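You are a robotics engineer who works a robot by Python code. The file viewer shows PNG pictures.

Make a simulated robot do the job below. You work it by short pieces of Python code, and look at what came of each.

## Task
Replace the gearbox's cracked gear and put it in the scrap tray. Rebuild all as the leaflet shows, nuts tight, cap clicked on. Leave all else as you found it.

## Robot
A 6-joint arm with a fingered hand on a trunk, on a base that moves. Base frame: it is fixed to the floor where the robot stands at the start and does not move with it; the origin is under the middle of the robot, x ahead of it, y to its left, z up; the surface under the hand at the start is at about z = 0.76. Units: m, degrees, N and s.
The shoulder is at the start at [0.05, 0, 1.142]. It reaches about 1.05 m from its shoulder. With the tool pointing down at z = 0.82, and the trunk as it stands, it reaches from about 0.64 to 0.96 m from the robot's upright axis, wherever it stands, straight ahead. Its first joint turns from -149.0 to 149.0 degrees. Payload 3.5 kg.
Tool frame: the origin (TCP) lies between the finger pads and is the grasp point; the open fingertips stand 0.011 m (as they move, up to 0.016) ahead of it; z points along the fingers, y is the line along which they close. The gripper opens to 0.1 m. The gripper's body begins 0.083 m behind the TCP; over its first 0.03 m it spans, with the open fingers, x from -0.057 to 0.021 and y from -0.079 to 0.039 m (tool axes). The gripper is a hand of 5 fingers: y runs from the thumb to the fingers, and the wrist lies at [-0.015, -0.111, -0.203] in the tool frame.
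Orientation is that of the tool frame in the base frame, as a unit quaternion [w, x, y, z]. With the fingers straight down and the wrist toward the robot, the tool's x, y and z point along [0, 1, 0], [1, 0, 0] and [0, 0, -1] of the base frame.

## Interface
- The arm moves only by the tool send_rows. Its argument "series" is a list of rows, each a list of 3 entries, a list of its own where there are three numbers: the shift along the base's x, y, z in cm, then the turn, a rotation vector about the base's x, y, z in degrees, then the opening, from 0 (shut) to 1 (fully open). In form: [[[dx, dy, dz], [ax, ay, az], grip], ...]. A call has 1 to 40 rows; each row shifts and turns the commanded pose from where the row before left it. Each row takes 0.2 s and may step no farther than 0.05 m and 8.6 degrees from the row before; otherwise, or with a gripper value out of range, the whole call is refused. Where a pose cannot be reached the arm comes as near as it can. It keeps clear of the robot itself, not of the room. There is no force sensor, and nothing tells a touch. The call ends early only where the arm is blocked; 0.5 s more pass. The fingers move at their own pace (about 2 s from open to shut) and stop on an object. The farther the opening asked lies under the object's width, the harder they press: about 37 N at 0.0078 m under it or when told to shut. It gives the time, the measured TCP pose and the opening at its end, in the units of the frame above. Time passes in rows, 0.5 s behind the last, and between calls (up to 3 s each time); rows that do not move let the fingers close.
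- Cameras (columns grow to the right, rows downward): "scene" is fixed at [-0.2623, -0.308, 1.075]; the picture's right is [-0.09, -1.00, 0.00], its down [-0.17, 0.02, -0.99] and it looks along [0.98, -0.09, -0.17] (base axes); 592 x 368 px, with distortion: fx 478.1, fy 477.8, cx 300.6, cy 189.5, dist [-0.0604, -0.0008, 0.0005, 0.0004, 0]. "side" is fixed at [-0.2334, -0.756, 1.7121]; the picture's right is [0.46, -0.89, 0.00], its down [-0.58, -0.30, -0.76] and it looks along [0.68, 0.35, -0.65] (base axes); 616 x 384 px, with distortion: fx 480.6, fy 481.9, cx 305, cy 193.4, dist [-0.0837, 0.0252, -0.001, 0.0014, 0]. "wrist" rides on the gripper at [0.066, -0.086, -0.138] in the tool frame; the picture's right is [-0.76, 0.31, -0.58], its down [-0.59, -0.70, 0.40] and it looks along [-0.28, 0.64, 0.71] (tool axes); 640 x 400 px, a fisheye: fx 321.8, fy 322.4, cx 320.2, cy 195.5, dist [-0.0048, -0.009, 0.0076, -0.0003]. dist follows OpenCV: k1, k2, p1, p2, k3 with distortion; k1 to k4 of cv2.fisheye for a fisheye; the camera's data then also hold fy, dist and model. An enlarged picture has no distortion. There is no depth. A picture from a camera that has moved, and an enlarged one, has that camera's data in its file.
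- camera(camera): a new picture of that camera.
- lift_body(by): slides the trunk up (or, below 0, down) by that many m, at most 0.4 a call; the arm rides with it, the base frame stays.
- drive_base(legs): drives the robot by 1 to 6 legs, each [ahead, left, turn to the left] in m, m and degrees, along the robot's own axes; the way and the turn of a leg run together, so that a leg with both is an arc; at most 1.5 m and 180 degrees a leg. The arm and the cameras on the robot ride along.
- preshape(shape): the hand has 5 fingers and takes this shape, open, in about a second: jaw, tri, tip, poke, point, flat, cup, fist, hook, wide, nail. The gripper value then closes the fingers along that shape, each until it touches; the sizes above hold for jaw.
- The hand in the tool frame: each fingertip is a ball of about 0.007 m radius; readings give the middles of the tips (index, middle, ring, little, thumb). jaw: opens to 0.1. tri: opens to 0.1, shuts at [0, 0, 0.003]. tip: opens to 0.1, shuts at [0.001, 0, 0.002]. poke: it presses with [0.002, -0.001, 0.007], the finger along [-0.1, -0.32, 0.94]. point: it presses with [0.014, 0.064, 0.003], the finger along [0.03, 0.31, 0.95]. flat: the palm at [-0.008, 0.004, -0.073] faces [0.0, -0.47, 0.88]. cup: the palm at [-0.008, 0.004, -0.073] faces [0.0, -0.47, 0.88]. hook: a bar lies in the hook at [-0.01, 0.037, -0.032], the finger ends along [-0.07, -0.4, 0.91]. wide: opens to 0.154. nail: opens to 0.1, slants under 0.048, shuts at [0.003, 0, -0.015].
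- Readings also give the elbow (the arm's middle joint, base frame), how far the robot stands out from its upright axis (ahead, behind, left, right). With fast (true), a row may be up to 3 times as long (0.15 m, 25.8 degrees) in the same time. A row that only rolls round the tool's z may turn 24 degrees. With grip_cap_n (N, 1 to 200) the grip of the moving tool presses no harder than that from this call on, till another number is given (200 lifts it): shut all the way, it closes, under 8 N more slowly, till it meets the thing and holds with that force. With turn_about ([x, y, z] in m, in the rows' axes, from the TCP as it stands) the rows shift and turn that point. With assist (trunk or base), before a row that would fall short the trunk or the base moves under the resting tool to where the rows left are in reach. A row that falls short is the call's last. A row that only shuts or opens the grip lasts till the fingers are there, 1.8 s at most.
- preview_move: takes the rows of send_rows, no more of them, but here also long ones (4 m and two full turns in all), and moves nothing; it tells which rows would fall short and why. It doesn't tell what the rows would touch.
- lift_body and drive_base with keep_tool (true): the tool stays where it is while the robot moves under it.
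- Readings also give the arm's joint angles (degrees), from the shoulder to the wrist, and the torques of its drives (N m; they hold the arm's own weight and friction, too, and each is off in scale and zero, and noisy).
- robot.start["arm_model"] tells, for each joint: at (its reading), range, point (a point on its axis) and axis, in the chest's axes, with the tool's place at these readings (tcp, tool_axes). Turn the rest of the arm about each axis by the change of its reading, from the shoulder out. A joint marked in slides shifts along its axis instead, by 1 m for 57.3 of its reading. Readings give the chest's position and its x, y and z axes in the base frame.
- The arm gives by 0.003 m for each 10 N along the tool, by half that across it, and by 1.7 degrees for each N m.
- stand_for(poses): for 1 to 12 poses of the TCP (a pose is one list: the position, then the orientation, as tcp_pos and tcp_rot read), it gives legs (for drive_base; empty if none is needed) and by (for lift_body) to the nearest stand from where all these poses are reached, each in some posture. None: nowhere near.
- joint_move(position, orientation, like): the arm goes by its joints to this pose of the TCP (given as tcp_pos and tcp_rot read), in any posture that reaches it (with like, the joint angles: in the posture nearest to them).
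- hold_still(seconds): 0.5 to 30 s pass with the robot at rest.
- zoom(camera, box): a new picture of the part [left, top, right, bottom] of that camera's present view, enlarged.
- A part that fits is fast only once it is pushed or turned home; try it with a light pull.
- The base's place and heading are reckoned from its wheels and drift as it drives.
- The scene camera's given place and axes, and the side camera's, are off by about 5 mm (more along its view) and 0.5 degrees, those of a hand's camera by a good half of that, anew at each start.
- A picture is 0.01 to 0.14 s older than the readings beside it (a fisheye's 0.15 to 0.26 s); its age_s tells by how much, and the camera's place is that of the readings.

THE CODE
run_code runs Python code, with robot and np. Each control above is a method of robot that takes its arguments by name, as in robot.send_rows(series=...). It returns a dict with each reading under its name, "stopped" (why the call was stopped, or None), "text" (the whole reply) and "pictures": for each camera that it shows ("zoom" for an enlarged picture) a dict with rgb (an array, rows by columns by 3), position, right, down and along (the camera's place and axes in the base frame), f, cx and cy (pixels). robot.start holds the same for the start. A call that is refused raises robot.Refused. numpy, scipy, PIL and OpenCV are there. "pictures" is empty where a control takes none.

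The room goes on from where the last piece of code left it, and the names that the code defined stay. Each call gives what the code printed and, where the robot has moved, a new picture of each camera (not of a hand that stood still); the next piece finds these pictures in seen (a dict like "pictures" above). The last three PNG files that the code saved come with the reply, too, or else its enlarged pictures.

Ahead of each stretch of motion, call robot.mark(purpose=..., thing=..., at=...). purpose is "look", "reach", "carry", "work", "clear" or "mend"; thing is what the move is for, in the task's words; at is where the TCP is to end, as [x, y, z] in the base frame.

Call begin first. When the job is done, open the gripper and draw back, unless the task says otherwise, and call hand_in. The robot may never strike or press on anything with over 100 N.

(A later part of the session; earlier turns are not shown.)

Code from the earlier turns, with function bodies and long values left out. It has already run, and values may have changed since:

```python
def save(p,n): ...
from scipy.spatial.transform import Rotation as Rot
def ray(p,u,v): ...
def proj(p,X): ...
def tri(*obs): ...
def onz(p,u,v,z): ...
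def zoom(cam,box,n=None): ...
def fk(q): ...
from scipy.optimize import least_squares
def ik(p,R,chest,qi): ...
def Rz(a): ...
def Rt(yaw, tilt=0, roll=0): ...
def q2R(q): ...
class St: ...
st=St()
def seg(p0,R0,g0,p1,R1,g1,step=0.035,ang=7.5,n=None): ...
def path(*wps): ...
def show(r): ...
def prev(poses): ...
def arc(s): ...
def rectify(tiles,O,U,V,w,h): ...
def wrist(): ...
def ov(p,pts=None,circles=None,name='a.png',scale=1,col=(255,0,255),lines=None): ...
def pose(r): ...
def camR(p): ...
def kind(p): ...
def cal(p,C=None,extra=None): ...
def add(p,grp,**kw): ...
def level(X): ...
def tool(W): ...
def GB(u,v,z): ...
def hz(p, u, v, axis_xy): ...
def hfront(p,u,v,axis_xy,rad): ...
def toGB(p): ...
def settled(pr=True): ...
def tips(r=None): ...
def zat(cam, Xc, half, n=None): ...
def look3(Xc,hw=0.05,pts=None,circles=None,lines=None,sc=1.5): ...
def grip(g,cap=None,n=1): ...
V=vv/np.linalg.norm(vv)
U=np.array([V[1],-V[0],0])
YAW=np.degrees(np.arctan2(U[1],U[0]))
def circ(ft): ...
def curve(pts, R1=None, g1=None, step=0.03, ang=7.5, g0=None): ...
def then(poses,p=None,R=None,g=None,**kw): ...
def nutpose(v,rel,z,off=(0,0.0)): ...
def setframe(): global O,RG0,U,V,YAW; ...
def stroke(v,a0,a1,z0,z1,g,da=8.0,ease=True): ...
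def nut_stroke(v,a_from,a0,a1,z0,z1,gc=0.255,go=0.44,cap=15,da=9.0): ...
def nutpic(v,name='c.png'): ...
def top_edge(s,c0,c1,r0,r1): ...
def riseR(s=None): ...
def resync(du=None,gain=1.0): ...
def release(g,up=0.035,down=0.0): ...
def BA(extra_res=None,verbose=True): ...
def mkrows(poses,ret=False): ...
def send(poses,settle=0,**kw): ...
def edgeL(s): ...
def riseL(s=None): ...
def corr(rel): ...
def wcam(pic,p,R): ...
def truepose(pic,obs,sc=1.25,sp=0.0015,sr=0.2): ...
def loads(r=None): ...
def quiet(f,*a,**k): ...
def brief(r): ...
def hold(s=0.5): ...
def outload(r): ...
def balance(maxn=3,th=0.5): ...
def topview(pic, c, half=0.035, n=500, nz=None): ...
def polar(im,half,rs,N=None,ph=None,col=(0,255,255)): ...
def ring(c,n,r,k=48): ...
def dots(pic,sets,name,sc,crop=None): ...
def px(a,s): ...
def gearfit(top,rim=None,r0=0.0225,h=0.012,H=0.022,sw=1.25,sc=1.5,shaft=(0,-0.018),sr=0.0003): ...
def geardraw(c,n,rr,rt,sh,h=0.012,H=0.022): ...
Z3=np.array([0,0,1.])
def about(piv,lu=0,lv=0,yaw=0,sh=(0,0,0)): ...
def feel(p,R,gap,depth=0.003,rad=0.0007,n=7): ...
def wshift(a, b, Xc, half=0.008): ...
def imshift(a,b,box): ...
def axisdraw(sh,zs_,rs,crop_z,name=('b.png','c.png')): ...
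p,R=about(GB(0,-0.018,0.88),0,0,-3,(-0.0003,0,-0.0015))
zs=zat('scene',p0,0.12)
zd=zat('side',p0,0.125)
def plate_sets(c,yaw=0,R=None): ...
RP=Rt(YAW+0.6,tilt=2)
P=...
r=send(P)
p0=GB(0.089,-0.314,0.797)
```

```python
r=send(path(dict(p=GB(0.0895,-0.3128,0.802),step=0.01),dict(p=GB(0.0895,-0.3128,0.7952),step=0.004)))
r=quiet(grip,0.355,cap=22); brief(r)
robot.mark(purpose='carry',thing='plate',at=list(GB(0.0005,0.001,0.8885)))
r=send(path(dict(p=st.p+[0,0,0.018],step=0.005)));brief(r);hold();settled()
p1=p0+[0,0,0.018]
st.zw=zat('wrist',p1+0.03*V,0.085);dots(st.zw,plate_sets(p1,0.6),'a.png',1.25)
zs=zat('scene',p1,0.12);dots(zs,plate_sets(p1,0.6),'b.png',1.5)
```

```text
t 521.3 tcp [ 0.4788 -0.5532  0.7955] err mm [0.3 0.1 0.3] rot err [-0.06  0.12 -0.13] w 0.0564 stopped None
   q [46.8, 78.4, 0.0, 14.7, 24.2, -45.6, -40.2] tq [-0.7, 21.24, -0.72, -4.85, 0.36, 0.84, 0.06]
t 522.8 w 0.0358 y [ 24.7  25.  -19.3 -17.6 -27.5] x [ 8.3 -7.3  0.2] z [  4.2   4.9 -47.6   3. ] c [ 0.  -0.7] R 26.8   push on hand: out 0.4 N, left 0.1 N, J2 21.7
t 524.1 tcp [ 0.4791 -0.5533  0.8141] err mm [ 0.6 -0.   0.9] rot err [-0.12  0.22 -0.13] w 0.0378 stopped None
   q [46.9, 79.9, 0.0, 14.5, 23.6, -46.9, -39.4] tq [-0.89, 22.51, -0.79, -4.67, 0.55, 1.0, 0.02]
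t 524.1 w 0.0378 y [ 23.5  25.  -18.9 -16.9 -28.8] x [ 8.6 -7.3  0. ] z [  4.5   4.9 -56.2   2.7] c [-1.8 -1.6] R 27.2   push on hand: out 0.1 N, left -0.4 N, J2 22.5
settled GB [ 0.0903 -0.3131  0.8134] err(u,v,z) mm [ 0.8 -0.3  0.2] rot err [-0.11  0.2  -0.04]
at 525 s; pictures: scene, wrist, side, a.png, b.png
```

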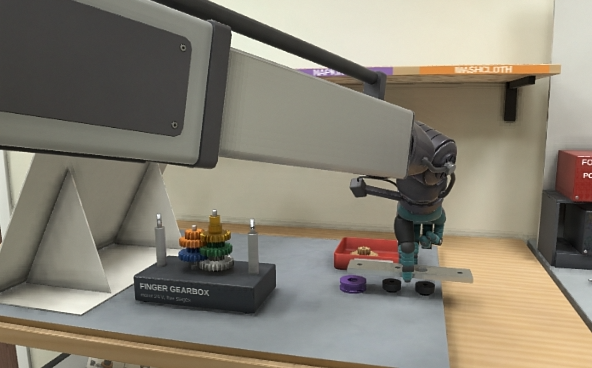

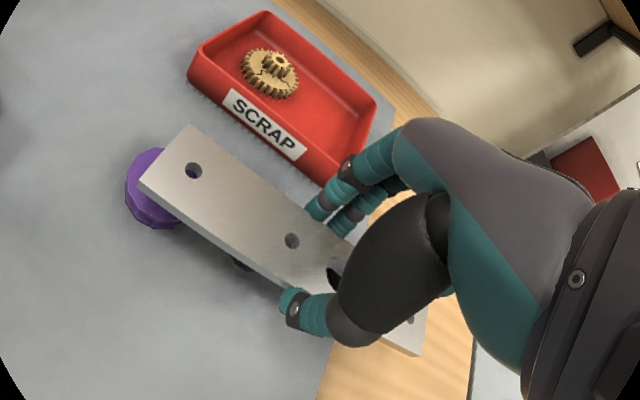

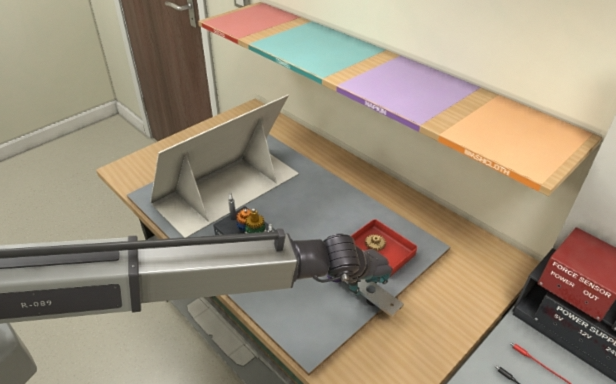

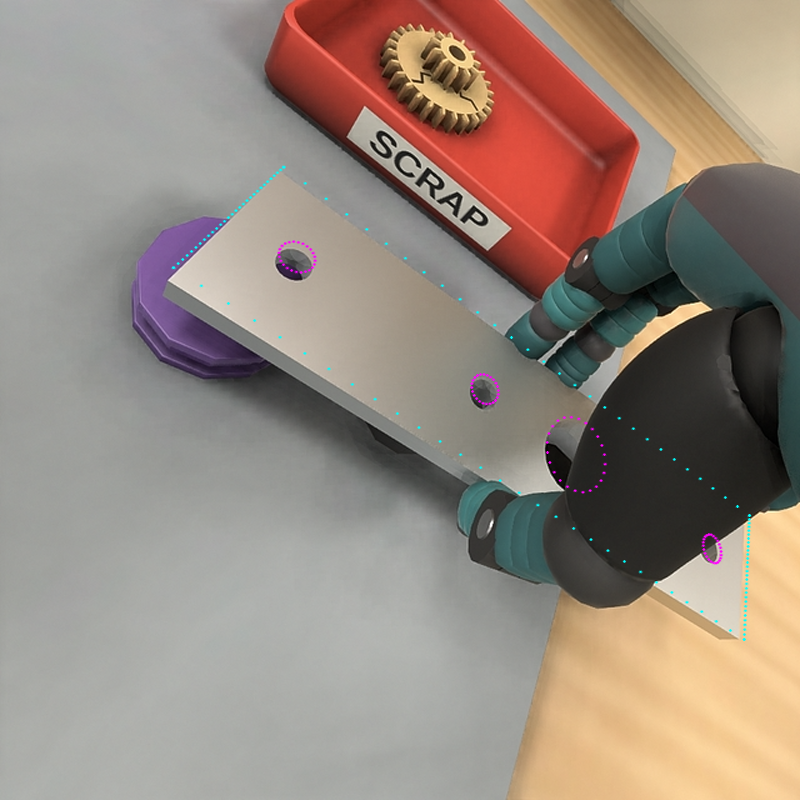

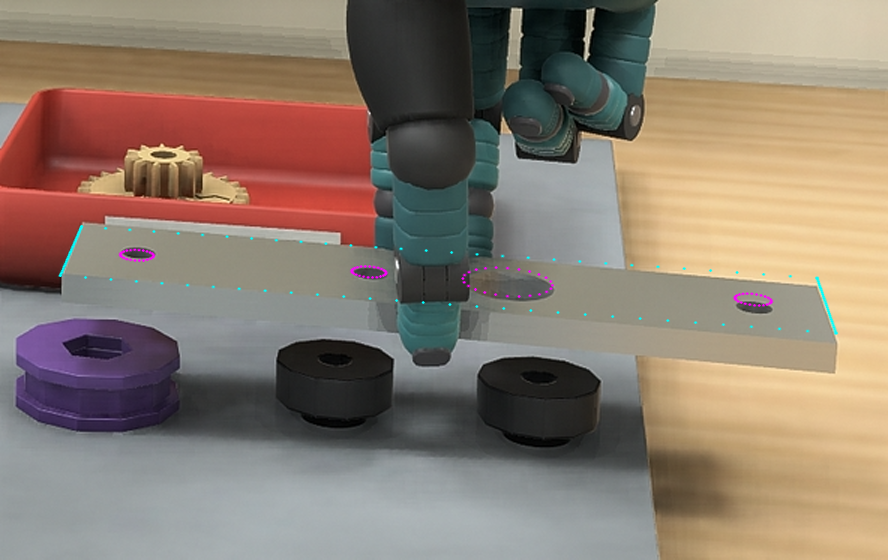

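```python
RP2=Rt(YAW+0.0,tilt=2)
P=curve([GB(0.0895,-0.3128,0.90),GB(0.06,-0.24,0.95),GB(0.004,-0.02,0.95),GB(0.0018,0.0005,0.945),GB(0.0018,0.0005,0.9165)],R1=RP2,step=0.025)
print(np.array([toGB(p[0]) for p in P]).round(3))
r=send(P);brief(r);hold();settled()
p1=GB(0,0,0.9175)
def platelook(p1,yaw=0,R=None):
    st.zw=zat('wrist',p1+0.03*V,0.085);st.zs=zat('scene',p1-[0,0,0.01],0.11);st.zd=zat('side',p1,0.125)
    S_=plate_sets(p1,yaw,R)
    dots(st.zw,S_,'a.png',1.25);dots(st.zs,S_,'b.png',1.75);dots(st.zd,S_,'c.png',1.75)
platelook(p1)
```

```text
[[ 0.089 -0.313  0.824]
 [ 0.089 -0.313  0.837]
 [ 0.089 -0.313  0.852]
 [ 0.089 -0.312  0.869]
 [ 0.087 -0.307  0.887]
 [ 0.084 -0.298  0.904]
 [ 0.078 -0.284  0.919]
 [ 0.071 -0.266  0.931]
 [ 0.064 -0.246  0.939]
 [ 0.057 -0.224  0.943]
 [ 0.051 -0.201  0.947]
 [ 0.044 -0.178  0.949]
 [ 0.038 -0.155  0.95 ]
 [ 0.032 -0.132  0.95 ]
 [ 0.027 -0.11   0.95 ]
 [ 0.021 -0.088  0.95 ]
 [ 0.016 -0.067  0.95 ]
 [ 0.011 -0.048  0.949]
 [ 0.007 -0.03   0.949]
 [ 0.003 -0.013  0.948]
 [ 0.002 -0.001  0.94 ]
 [ 0.002  0.001  0.927]
 [ 0.002  0.001  0.916]]
t 530.0 tcp [ 0.502  -0.2269  0.916 ] err mm [ 1.9  1.8 -0.5] rot err [ 0.02  0.03 -0.19] w 0.0363 stopped None
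   q [21.2, 87.2, 0.0, 4.1, 1.4, -48.3, -2.4] tq [-0.56, 18.31, -0.61, -1.39, 0.07, 1.13, 0.07]
t 530.0 w 0.0363 y [ 23.5  24.3 -20.2 -16.6 -30.1] x [ 8.6 -8.2 -0.9] z [  4.5   4.  -53.    3.1] c [-1.1 -2.4] R 27.7   push on hand: out 0.3 N, left 0.1 N, J2 18.3
settled GB [0.0007 0.003  0.9158] err(u,v,z) mm [-1.1  2.5 -0.7] rot err [-0.06  0.2  -0.15]
at 530 s; pictures: scene, wrist, side, a.png, b.png, c.png
```

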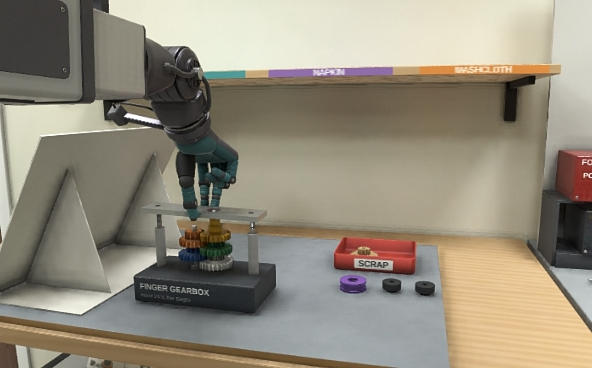

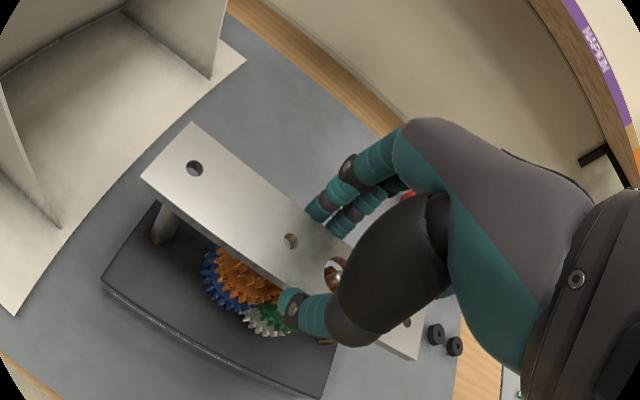

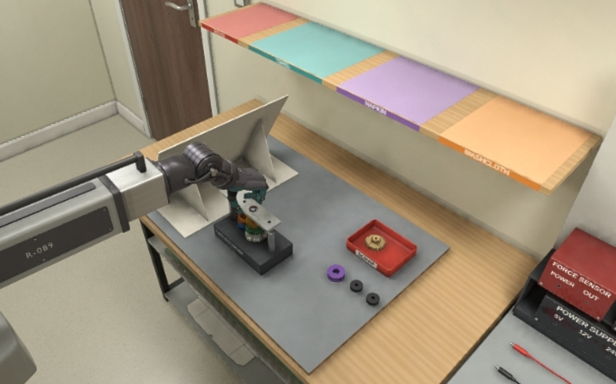

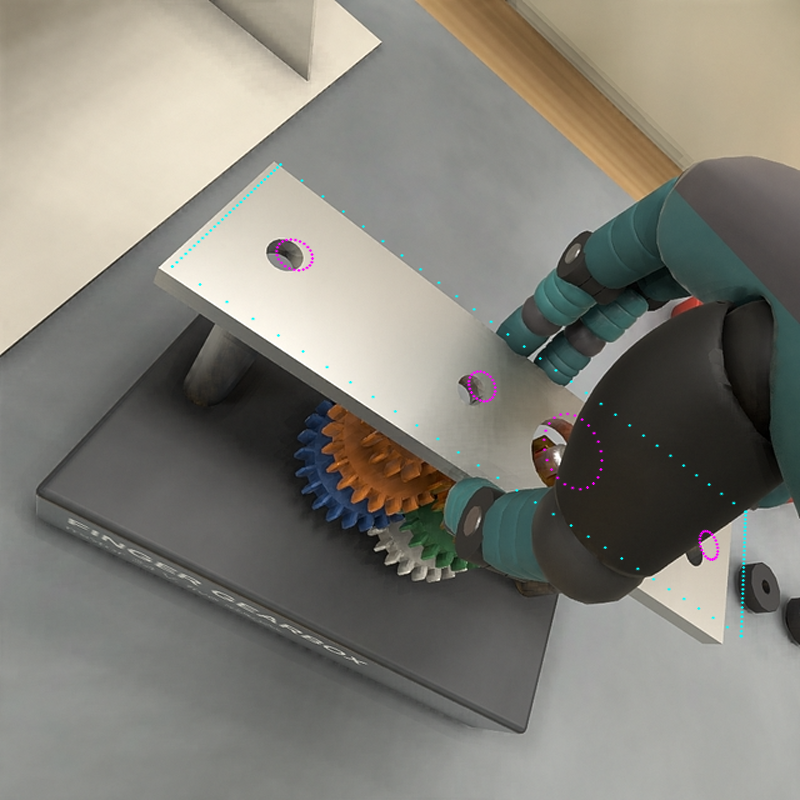

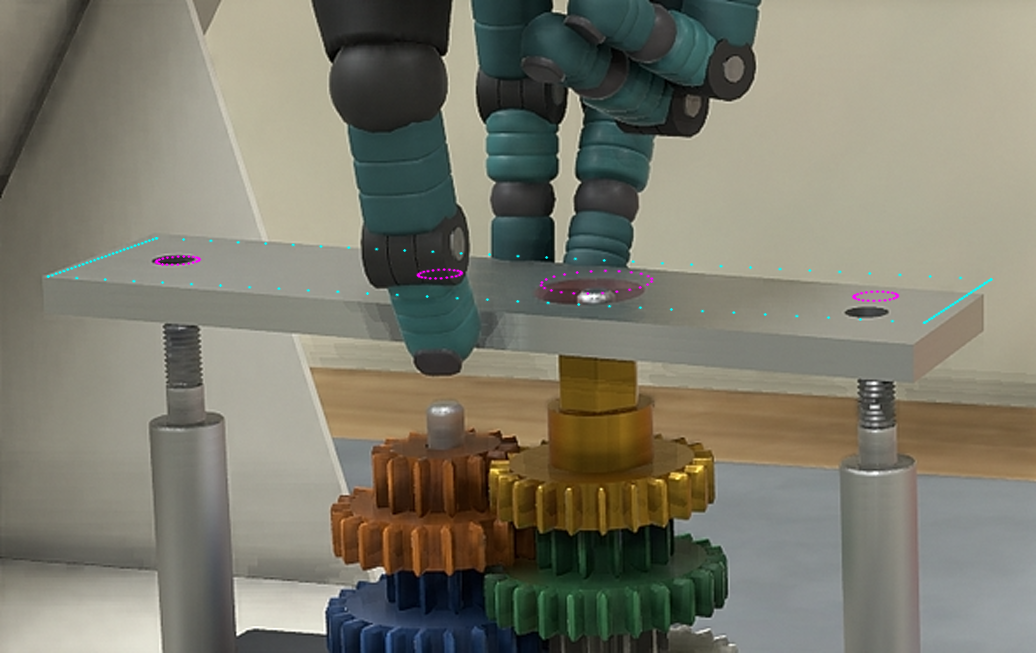

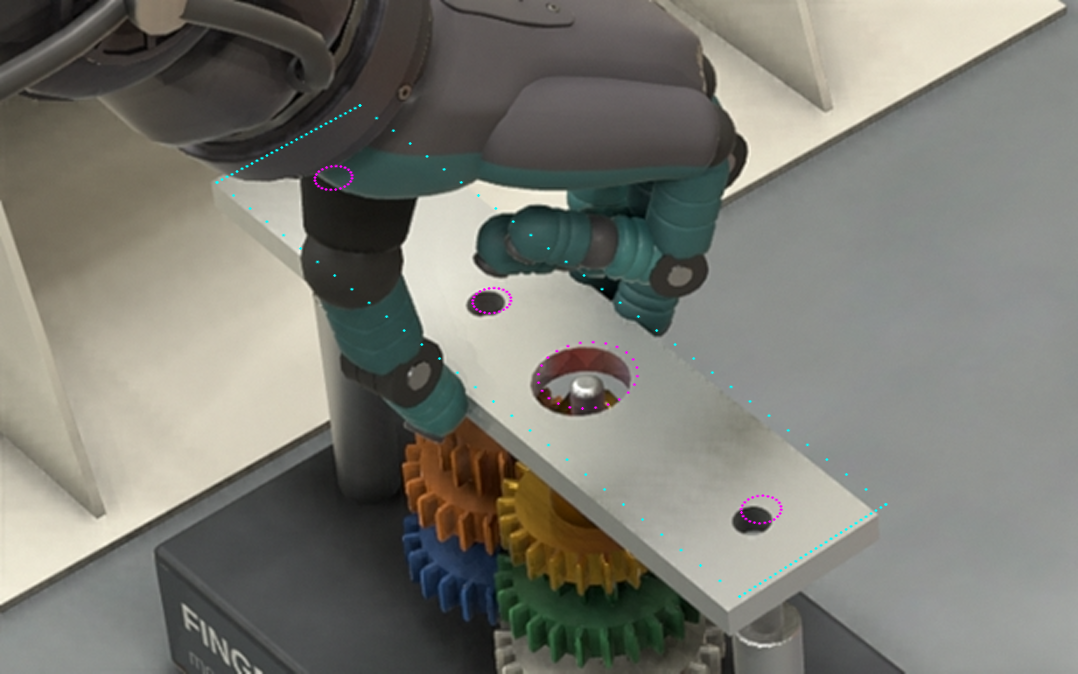

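```python
PM={'L':[0,0.08,0],'A':[0,0.018,0],'B':[0,-0.018,0],'R':[0,-0.08,0],'nl':[-1,1,0],'fl':[1,1,0],'nr':[-1,-1,0],'fr':[1,-1,0]}
def platefit(obs,c0):
    pics={'w':(st.zw,1.25),'s':(st.zs,1.75),'d':(st.zd,1.75)}
    def pose(x): return x[:3],Rot.from_rotvec(x[3]*U+x[4]*V+x[5]*Z3).as_matrix()@Rz(YAW)
    def f(x):
        c,R=pose(x);res=[]
        for k,o in obs.items():
            p,s=pics[k]
            for nm,uv in o.items():
                m=np.array(PM[nm],float)
                if len(nm)==2: m=m*[x[9],x[10],0]
                Xp=c+R@m-(x[6:9] if k=='w' else 0)
                oo,d=ray(p,*px(uv,s));w=Xp-oo;res+=list((w-d*(w@d))/(0.0003 if len(nm)==2 else 0.0002))
        return np.r_[res,x[6:9]/0.001,(x[9]-0.0215)/0.0003,(x[10]-0.098)/0.0003]
    s=least_squares(f,np.r_[c0,0,0,0,0,0,0,0.0215,0.098],x_scale=1e-3);x=s.x;c,R=pose(x)
    print('centre',toGB(c),'rot about U,V,Z deg',np.degrees(x[3:6]).round(2),'woff',(x[6:9]*1000).round(1),'size',x[9:].round(4),'cost',round(s.cost,1))
    for nm in 'LABR': print('  ',nm,'bottom',((toGB(c+R@(np.array(PM[nm])-[0,0,0.008]))-PM[nm])*1000).round(1))
    return c,R,np.degrees(x[3:6])
c,Rp,e=platefit({'s':{'L':(174,261),'B':(592,291),'R':(867,312),'nl':(43,277),'nr':(914,345),'fr':(984,295),'fl':(157,236)},
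 'd':{'A':(486,303),'B':(581,381),'R':(752,520),'nr':(729,610),'fr':(879,516),'nl':(213,186)},
 'w':{'L':(285,255),'A':(472,389),'nl':(158,267),'fl':(274,162),'nr':(723,643)}},p1)
S_=plate_sets(c,R=Rp)+[(ring(GB(0,v_,z),Z3,r_,24),(0,255,0)) for v_ in (0.08,-0.08) for z,r_ in [(0.888,0.004),(0.882,0.0075),(0.9,0.004)]]
dots(st.zs,S_,'b.png',2.5);dots(st.zd,S_,'c.png',2.2)
```

```text
centre [-0.001   0.0009  0.9158] rot about U,V,Z deg [ 1.02 -1.28 -0.54] woff [ 0.4 -1.1  0.7] size [0.0219 0.0978] cost 17.8
   L bottom [ -0.1   1.  909.3]
   A bottom [ -0.7   1.  908.2]
   B bottom [ -1.    1.  907.5]
   R bottom [ -1.6   1.  906.4]
at 530 s; pictures: b.png, c.png
```

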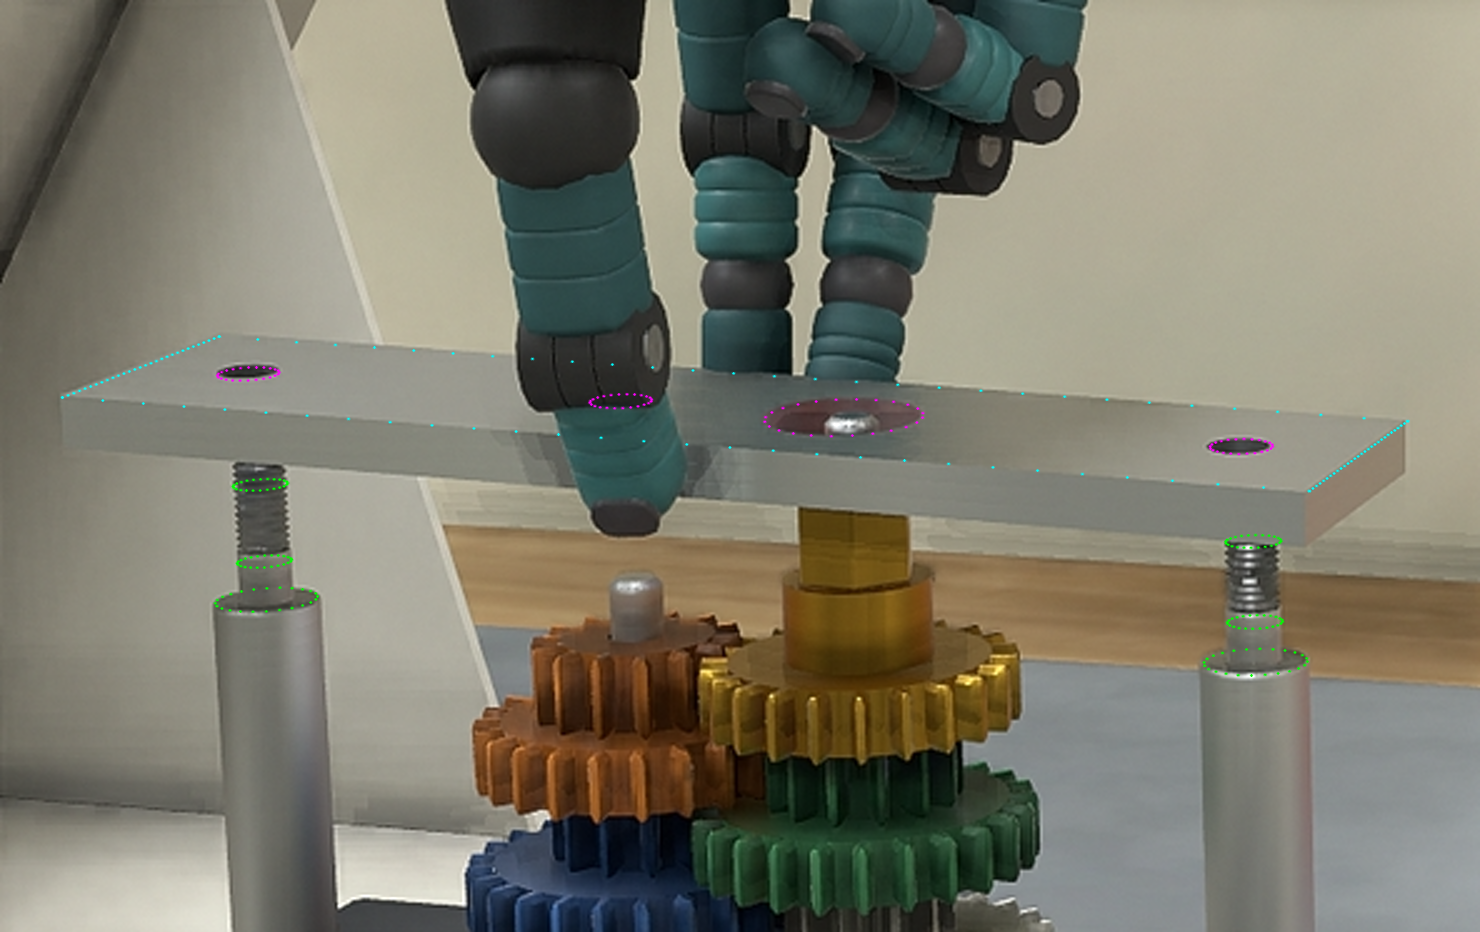

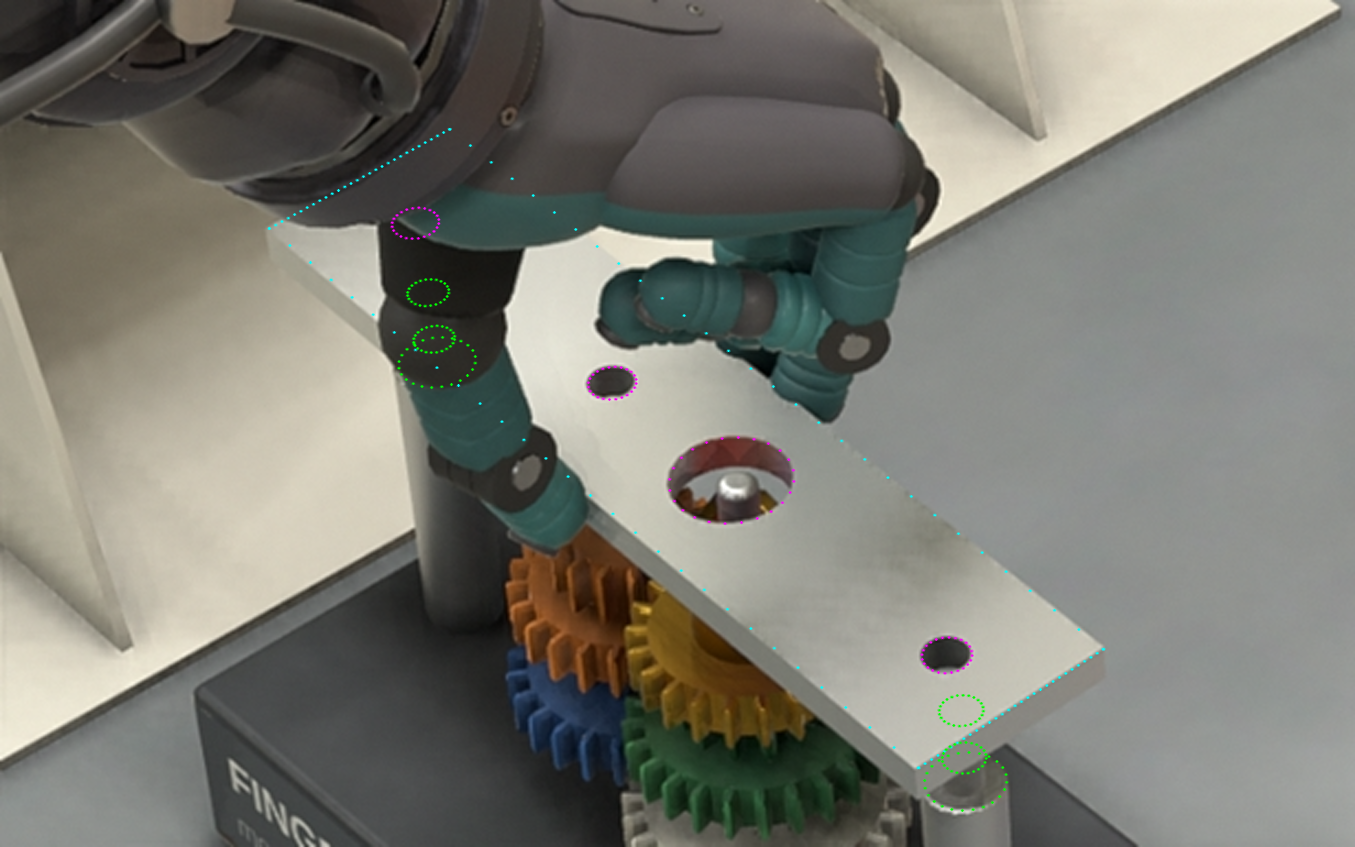

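```python
b=c-Rp[:,2]*0.008
p,R=about(b,1.0,1.0,0.54,(0.0008,-0.001,-0.001))
r=send(path(dict(p=p,R=R,n=2)));brief(r);hold();settled()
p1=GB(0,0,0.9148);platelook(p1)
```

```text
t 531.4 tcp [ 0.5018 -0.2303  0.915 ] err mm [ 1.1 -0.5 -0.5] rot err [0.01 0.01 0.08] w 0.0368 stopped None
   q [21.2, 87.4, 0.0, 4.4, 0.9, -49.4, -3.2] tq [-0.78, 18.0, -0.63, -1.31, 0.04, 1.21, 0.07]
t 531.4 w 0.0368 y [ 24.6  25.8 -19.2 -16.6 -31.1] x [ 8.1 -8.1 -0.4] z [  4.5   3.7 -52.3   2.6] c [-2.  -2.4] R 28.8   push on hand: out 0.3 N, left -0.2 N, J2 18.0
settled GB [0.0035 0.0011 0.9149] err(u,v,z) mm [ 0.7  1.4 -0.6] rot err [-0.1   0.13  0.03]
at 532 s; pictures: scene, wrist, side, a.png, b.png, c.png
```

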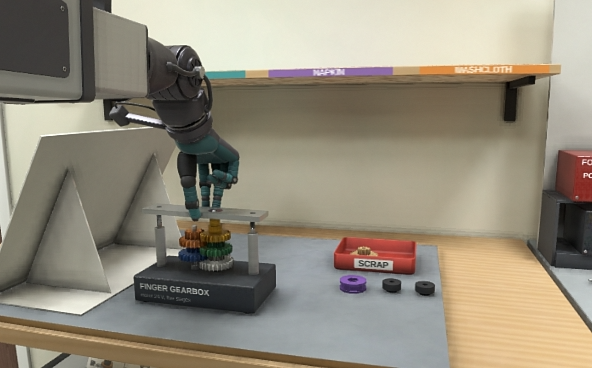

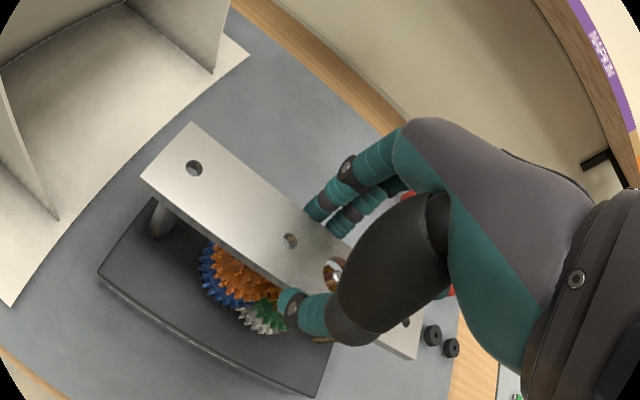

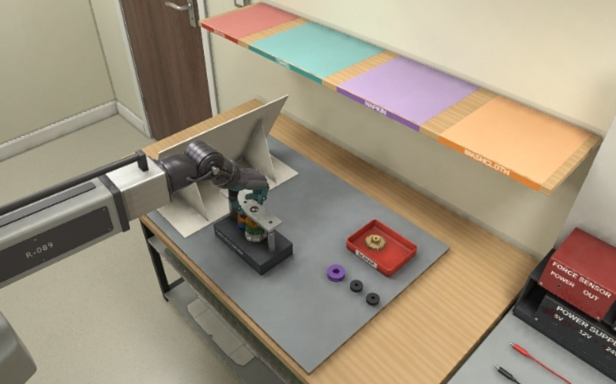

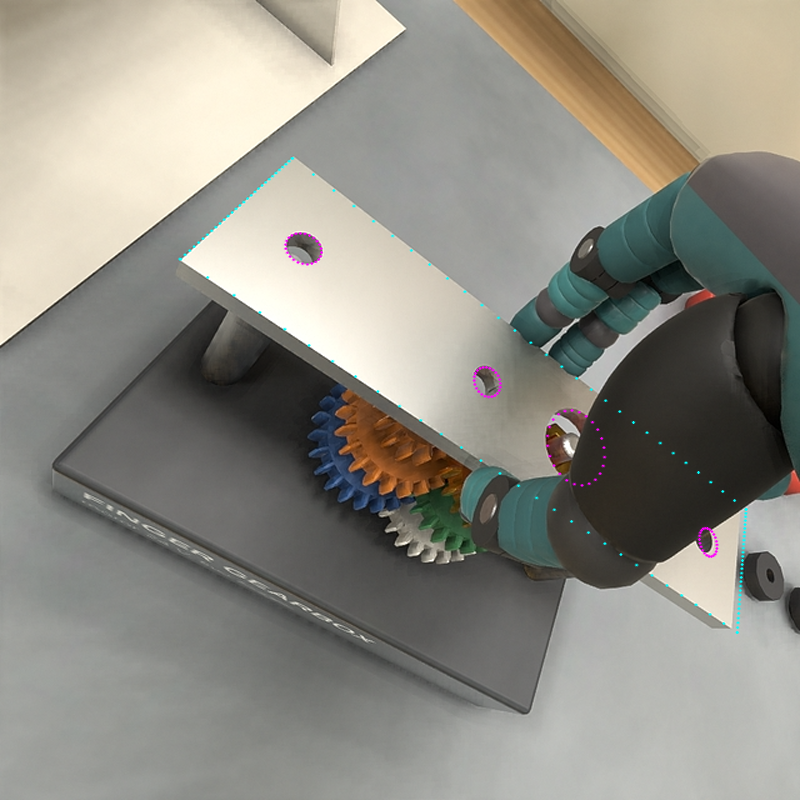

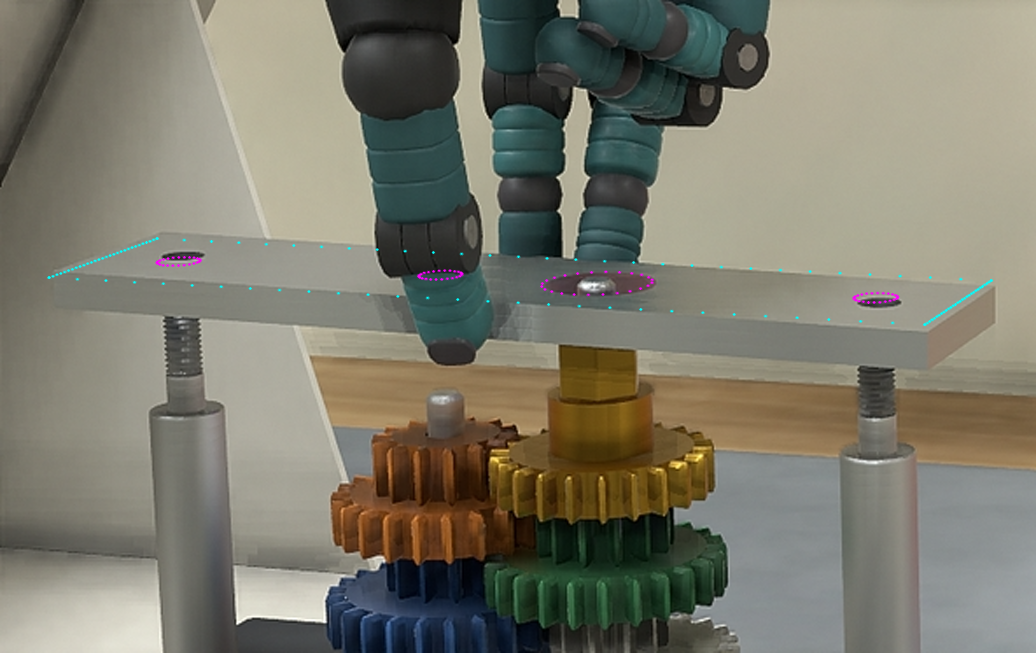

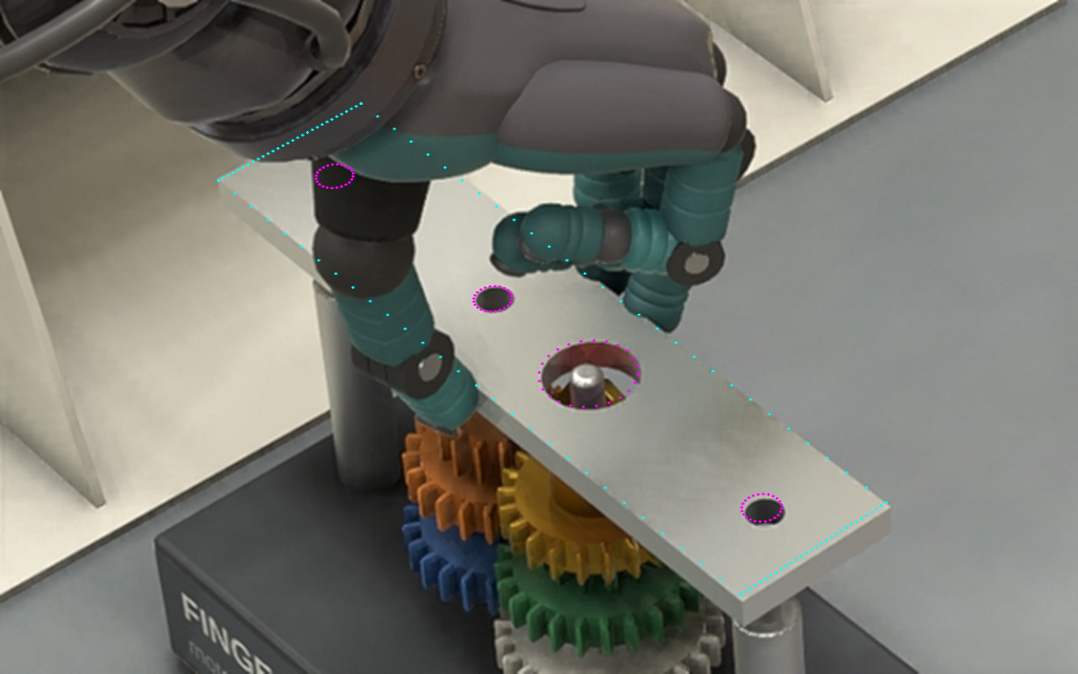

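```python
c,Rp,e=platefit({'s':{'L':(183,257),'B':(601,285),'R':(880,302),'nl':(53,274),'nr':(928,331),'fr':(996,285),'fl':(162,232)},
 'd':{'A':(494,299),'B':(591,375),'R':(765,512),'nr':(742,600),'fr':(891,507),'nl':(219,181)},
 'w':{'L':(303,248),'A':(485,381),'nl':(177,261),'fl':(294,155),'nr':(732,629)}},p1)
```

```text
centre [ 0.0001 -0.001   0.9147] rot about U,V,Z deg [ 0.67 -0.43  0.17] woff [-0.5 -1.   0.7] size [0.0218 0.0978] cost 12.8
   L bottom [ -0.1  -0.9 907.7]
   A bottom [  0.1  -0.9 906.9]
   B bottom [  0.2  -0.9 906.5]
   R bottom [  0.4  -0.9 905.8]
at 532 s; pictures: none, as the robot has not moved
```

```python
b=c-Rp[:,2]*0.008
p,R=about(b,0.3,0.5,-0.15,(-0.0002,0.0008,0))
r=send(feel(p,R,0.0012,depth=0.0036,rad=0.0005));brief(r);hold();settled()
p1=GB(0,0,0.9098);platelook(p1)
```

```text
t 534.4 tcp [ 0.5019 -0.2291  0.9117] err mm [ 1.1 -0.2  1. ] rot err [-0.27  0.07  0.06] w 0.0375 stopped None
   q [20.9, 87.0, 0.0, 4.4, 0.1, -49.3, -2.8] tq [-1.31, 17.58, -0.61, -1.46, -0.04, 1.24, 0.11]
t 534.4 w 0.0375 y [ 23.6  23.6 -19.2 -18.3 -31.7] x [ 9.3 -6.9  0.1] z [  4.1   3.7 -52.3   3.3] c [ 1.2 -3.5] R 28.3   push on hand: out 0.3 N, left -1.0 N, J2 17.6
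settled GB [0.0035 0.0005 0.9108] err(u,v,z) mm [0.9 0.  0.1] rot err [-0.27  0.17  0.24]
at 535 s; pictures: scene, wrist, side, a.png, b.png, c.png
```

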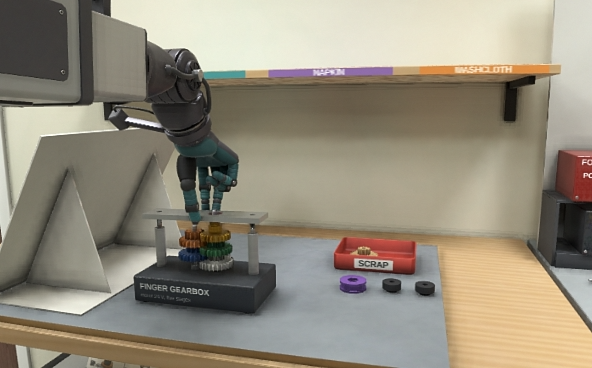

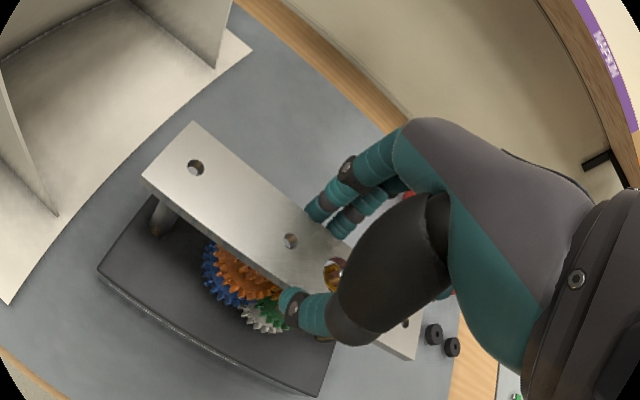

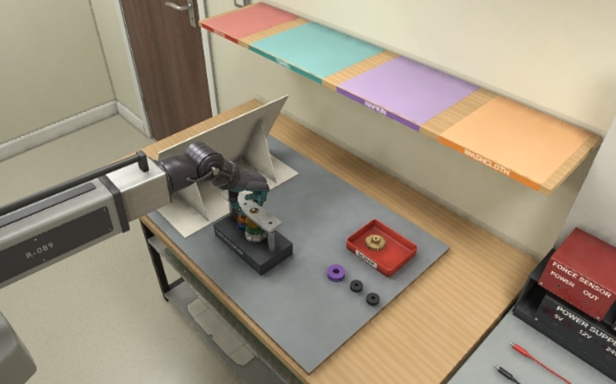

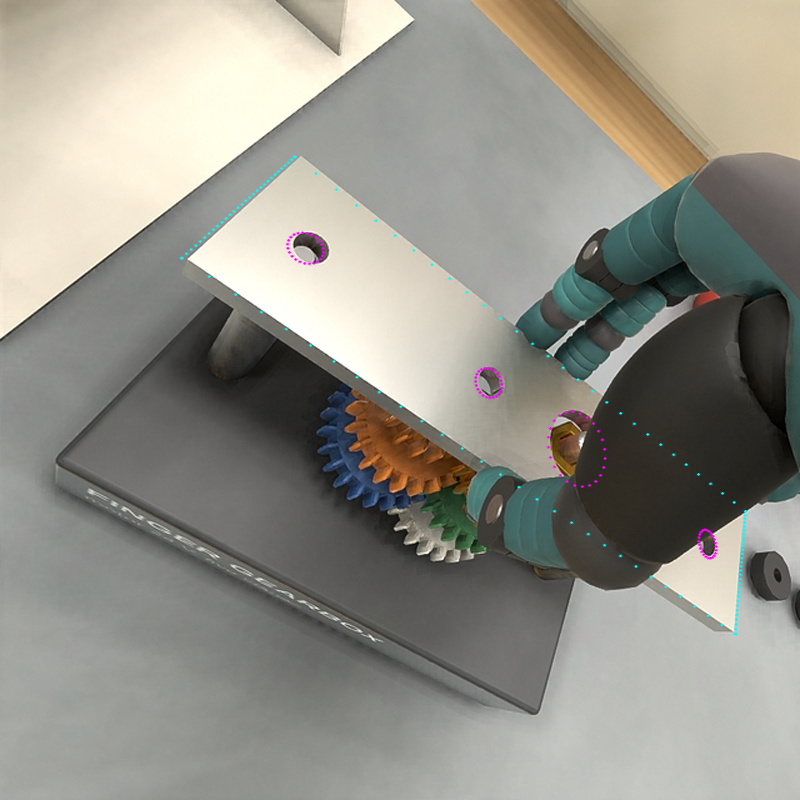

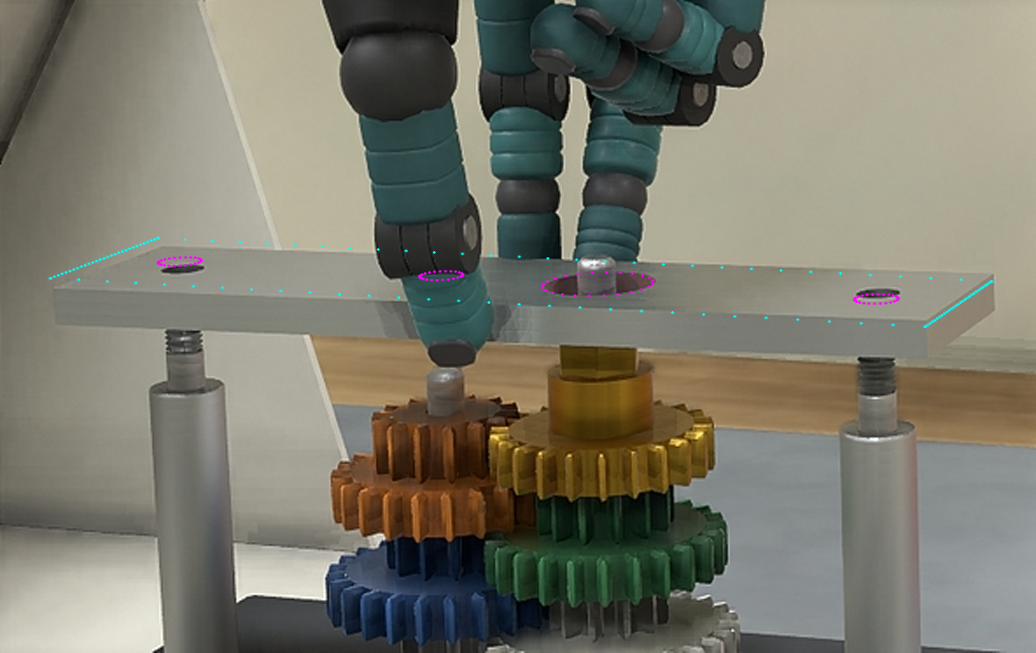

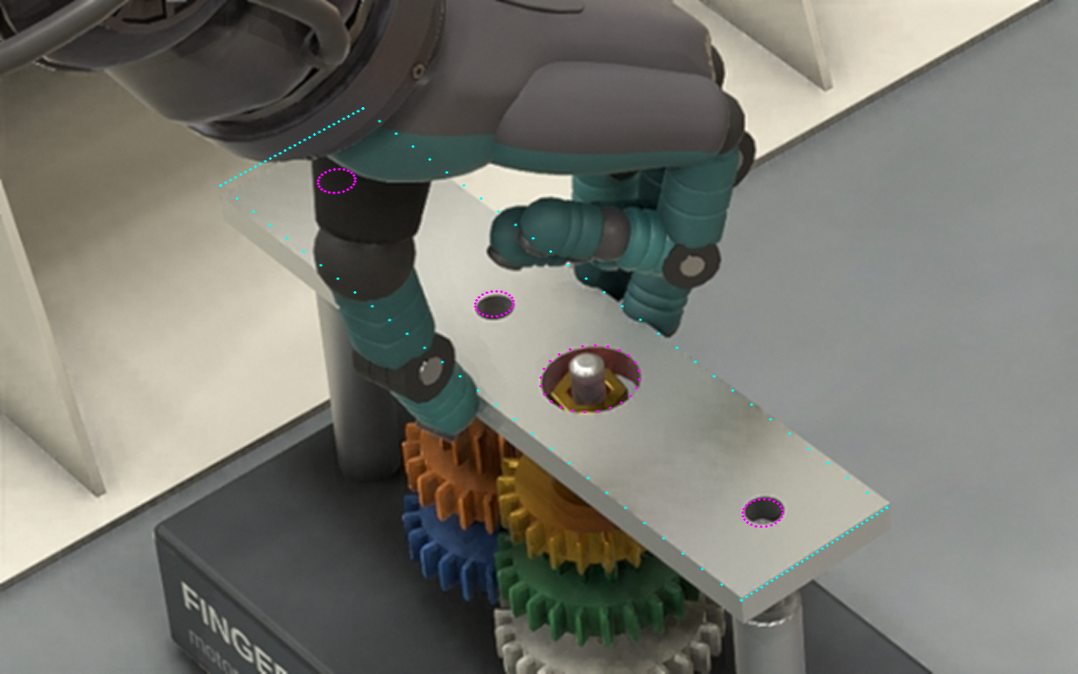

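```python
r=send(path(dict(p=st.p-[0,0,0.008],step=0.002)));brief(r);hold();settled()
p1=GB(0,0,0.9016);platelook(p1)
```

```text
t 536.2 tcp [ 0.5013 -0.2274  0.9027] err mm [ 0.5  1.5 -0. ] rot err [-0.27  0.08  0.13] w 0.0379 stopped None
   q [20.9, 86.1, 0.0, 4.5, 0.0, -48.4, -2.8] tq [-0.55, 18.35, -0.6, -1.82, 0.09, 1.1, 0.07]
t 536.2 w 0.0379 y [ 25.3  24.5 -18.8 -17.4 -30. ] x [ 9.2 -8.2  0.4] z [  4.3   3.8 -55.    3. ] c [ 1.7 -1.9] R 28.2   push on hand: out 0.3 N, left 0.1 N, J2 18.4
settled GB [0.0016 0.0007 0.9024] err(u,v,z) mm [-1.   0.2 -0.3] rot err [-0.16  0.17  0.15]
at 537 s; pictures: scene, wrist, side, a.png, b.png, c.png
```

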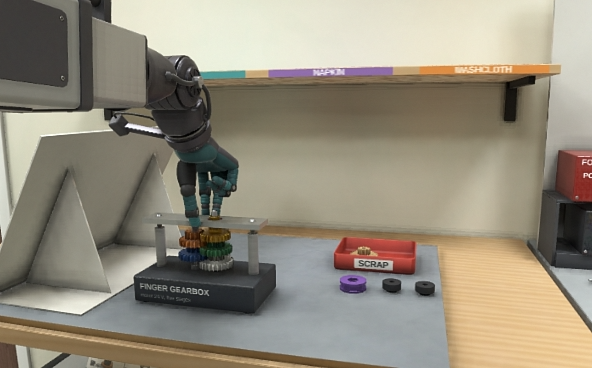

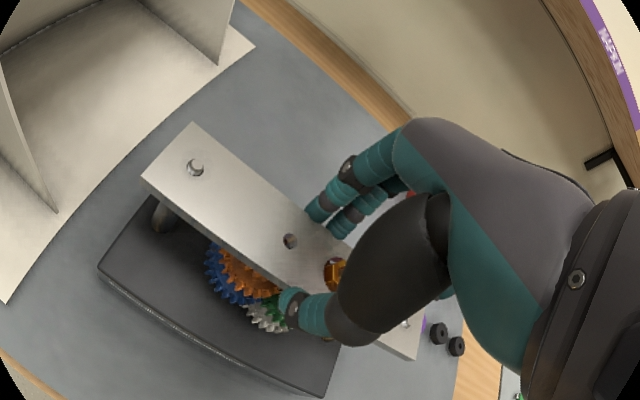

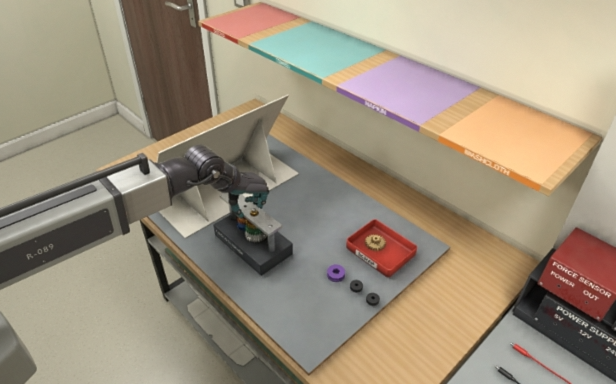

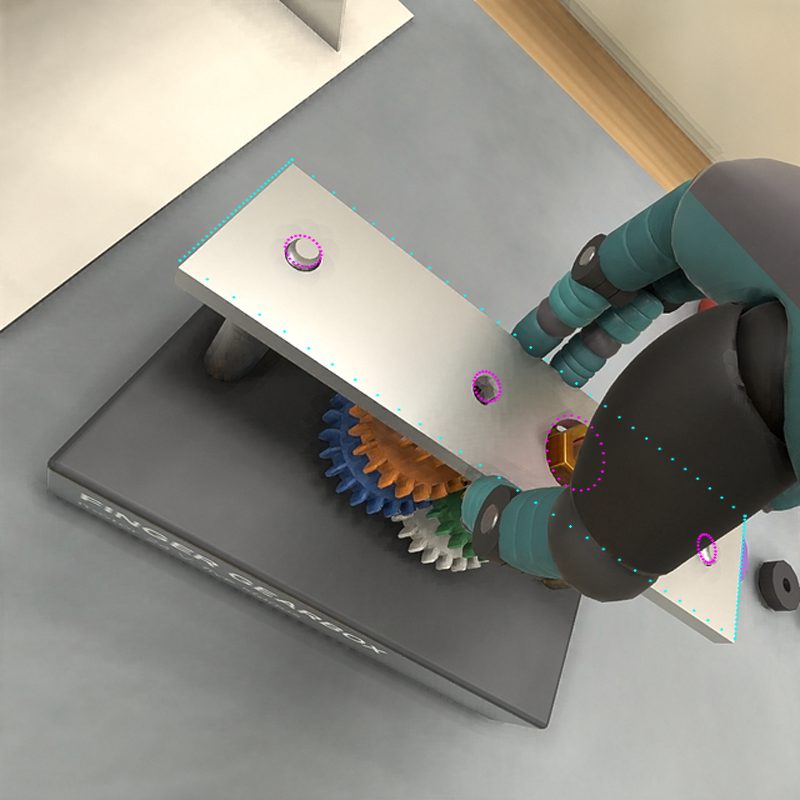

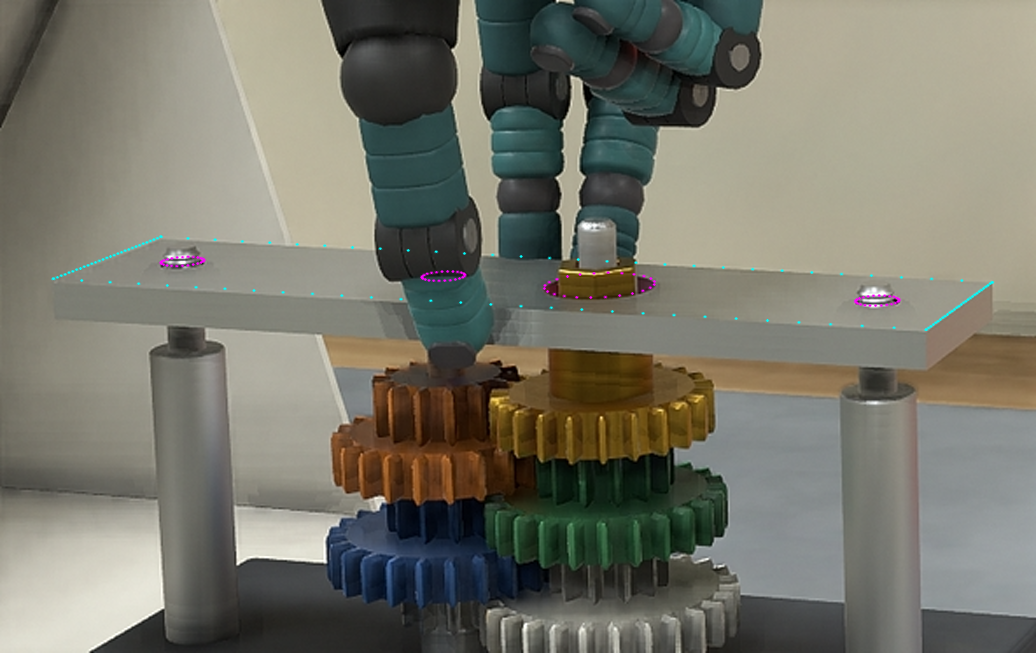

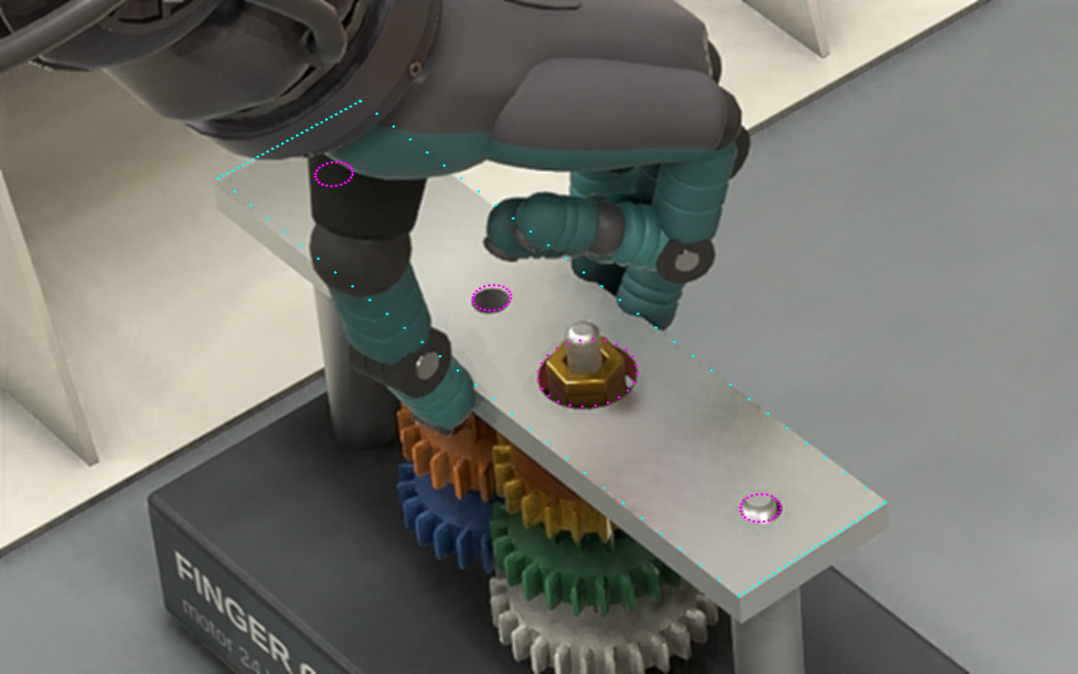

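```python
r=send(path(dict(p=st.p-[0,0,0.0118]-0.0001*U,step=0.002)));brief(r);hold();settled()
p1=GB(0,0,0.8901);platelook(p1)
```

```text
t 538.4 tcp [ 0.5016 -0.2281  0.891 ] err mm [0.9 0.8 0.1] rot err [-0.27  0.08  0.13] w 0.0371 stopped None
   q [20.8, 85.0, 0.0, 4.5, 0.0, -47.3, -2.7] tq [-0.92, 16.78, -0.65, -2.3, 0.0, 0.97, 0.1]
t 538.4 w 0.0371 y [ 24.5  24.4 -18.8 -16.9 -29.9] x [ 8.3 -9.2 -0.3] z [  4.1   4.1 -55.    3.3] c [-0.3 -2. ] R 27.9   push on hand: out 0.3 N, left -0.4 N, J2 16.8
settled GB [0.001  0.0012 0.8911] err(u,v,z) mm [-1.4  0.8  0.2] rot err [-0.17  0.2   0.18]
at 539 s; pictures: scene, wrist, side, a.png, b.png, c.png
```

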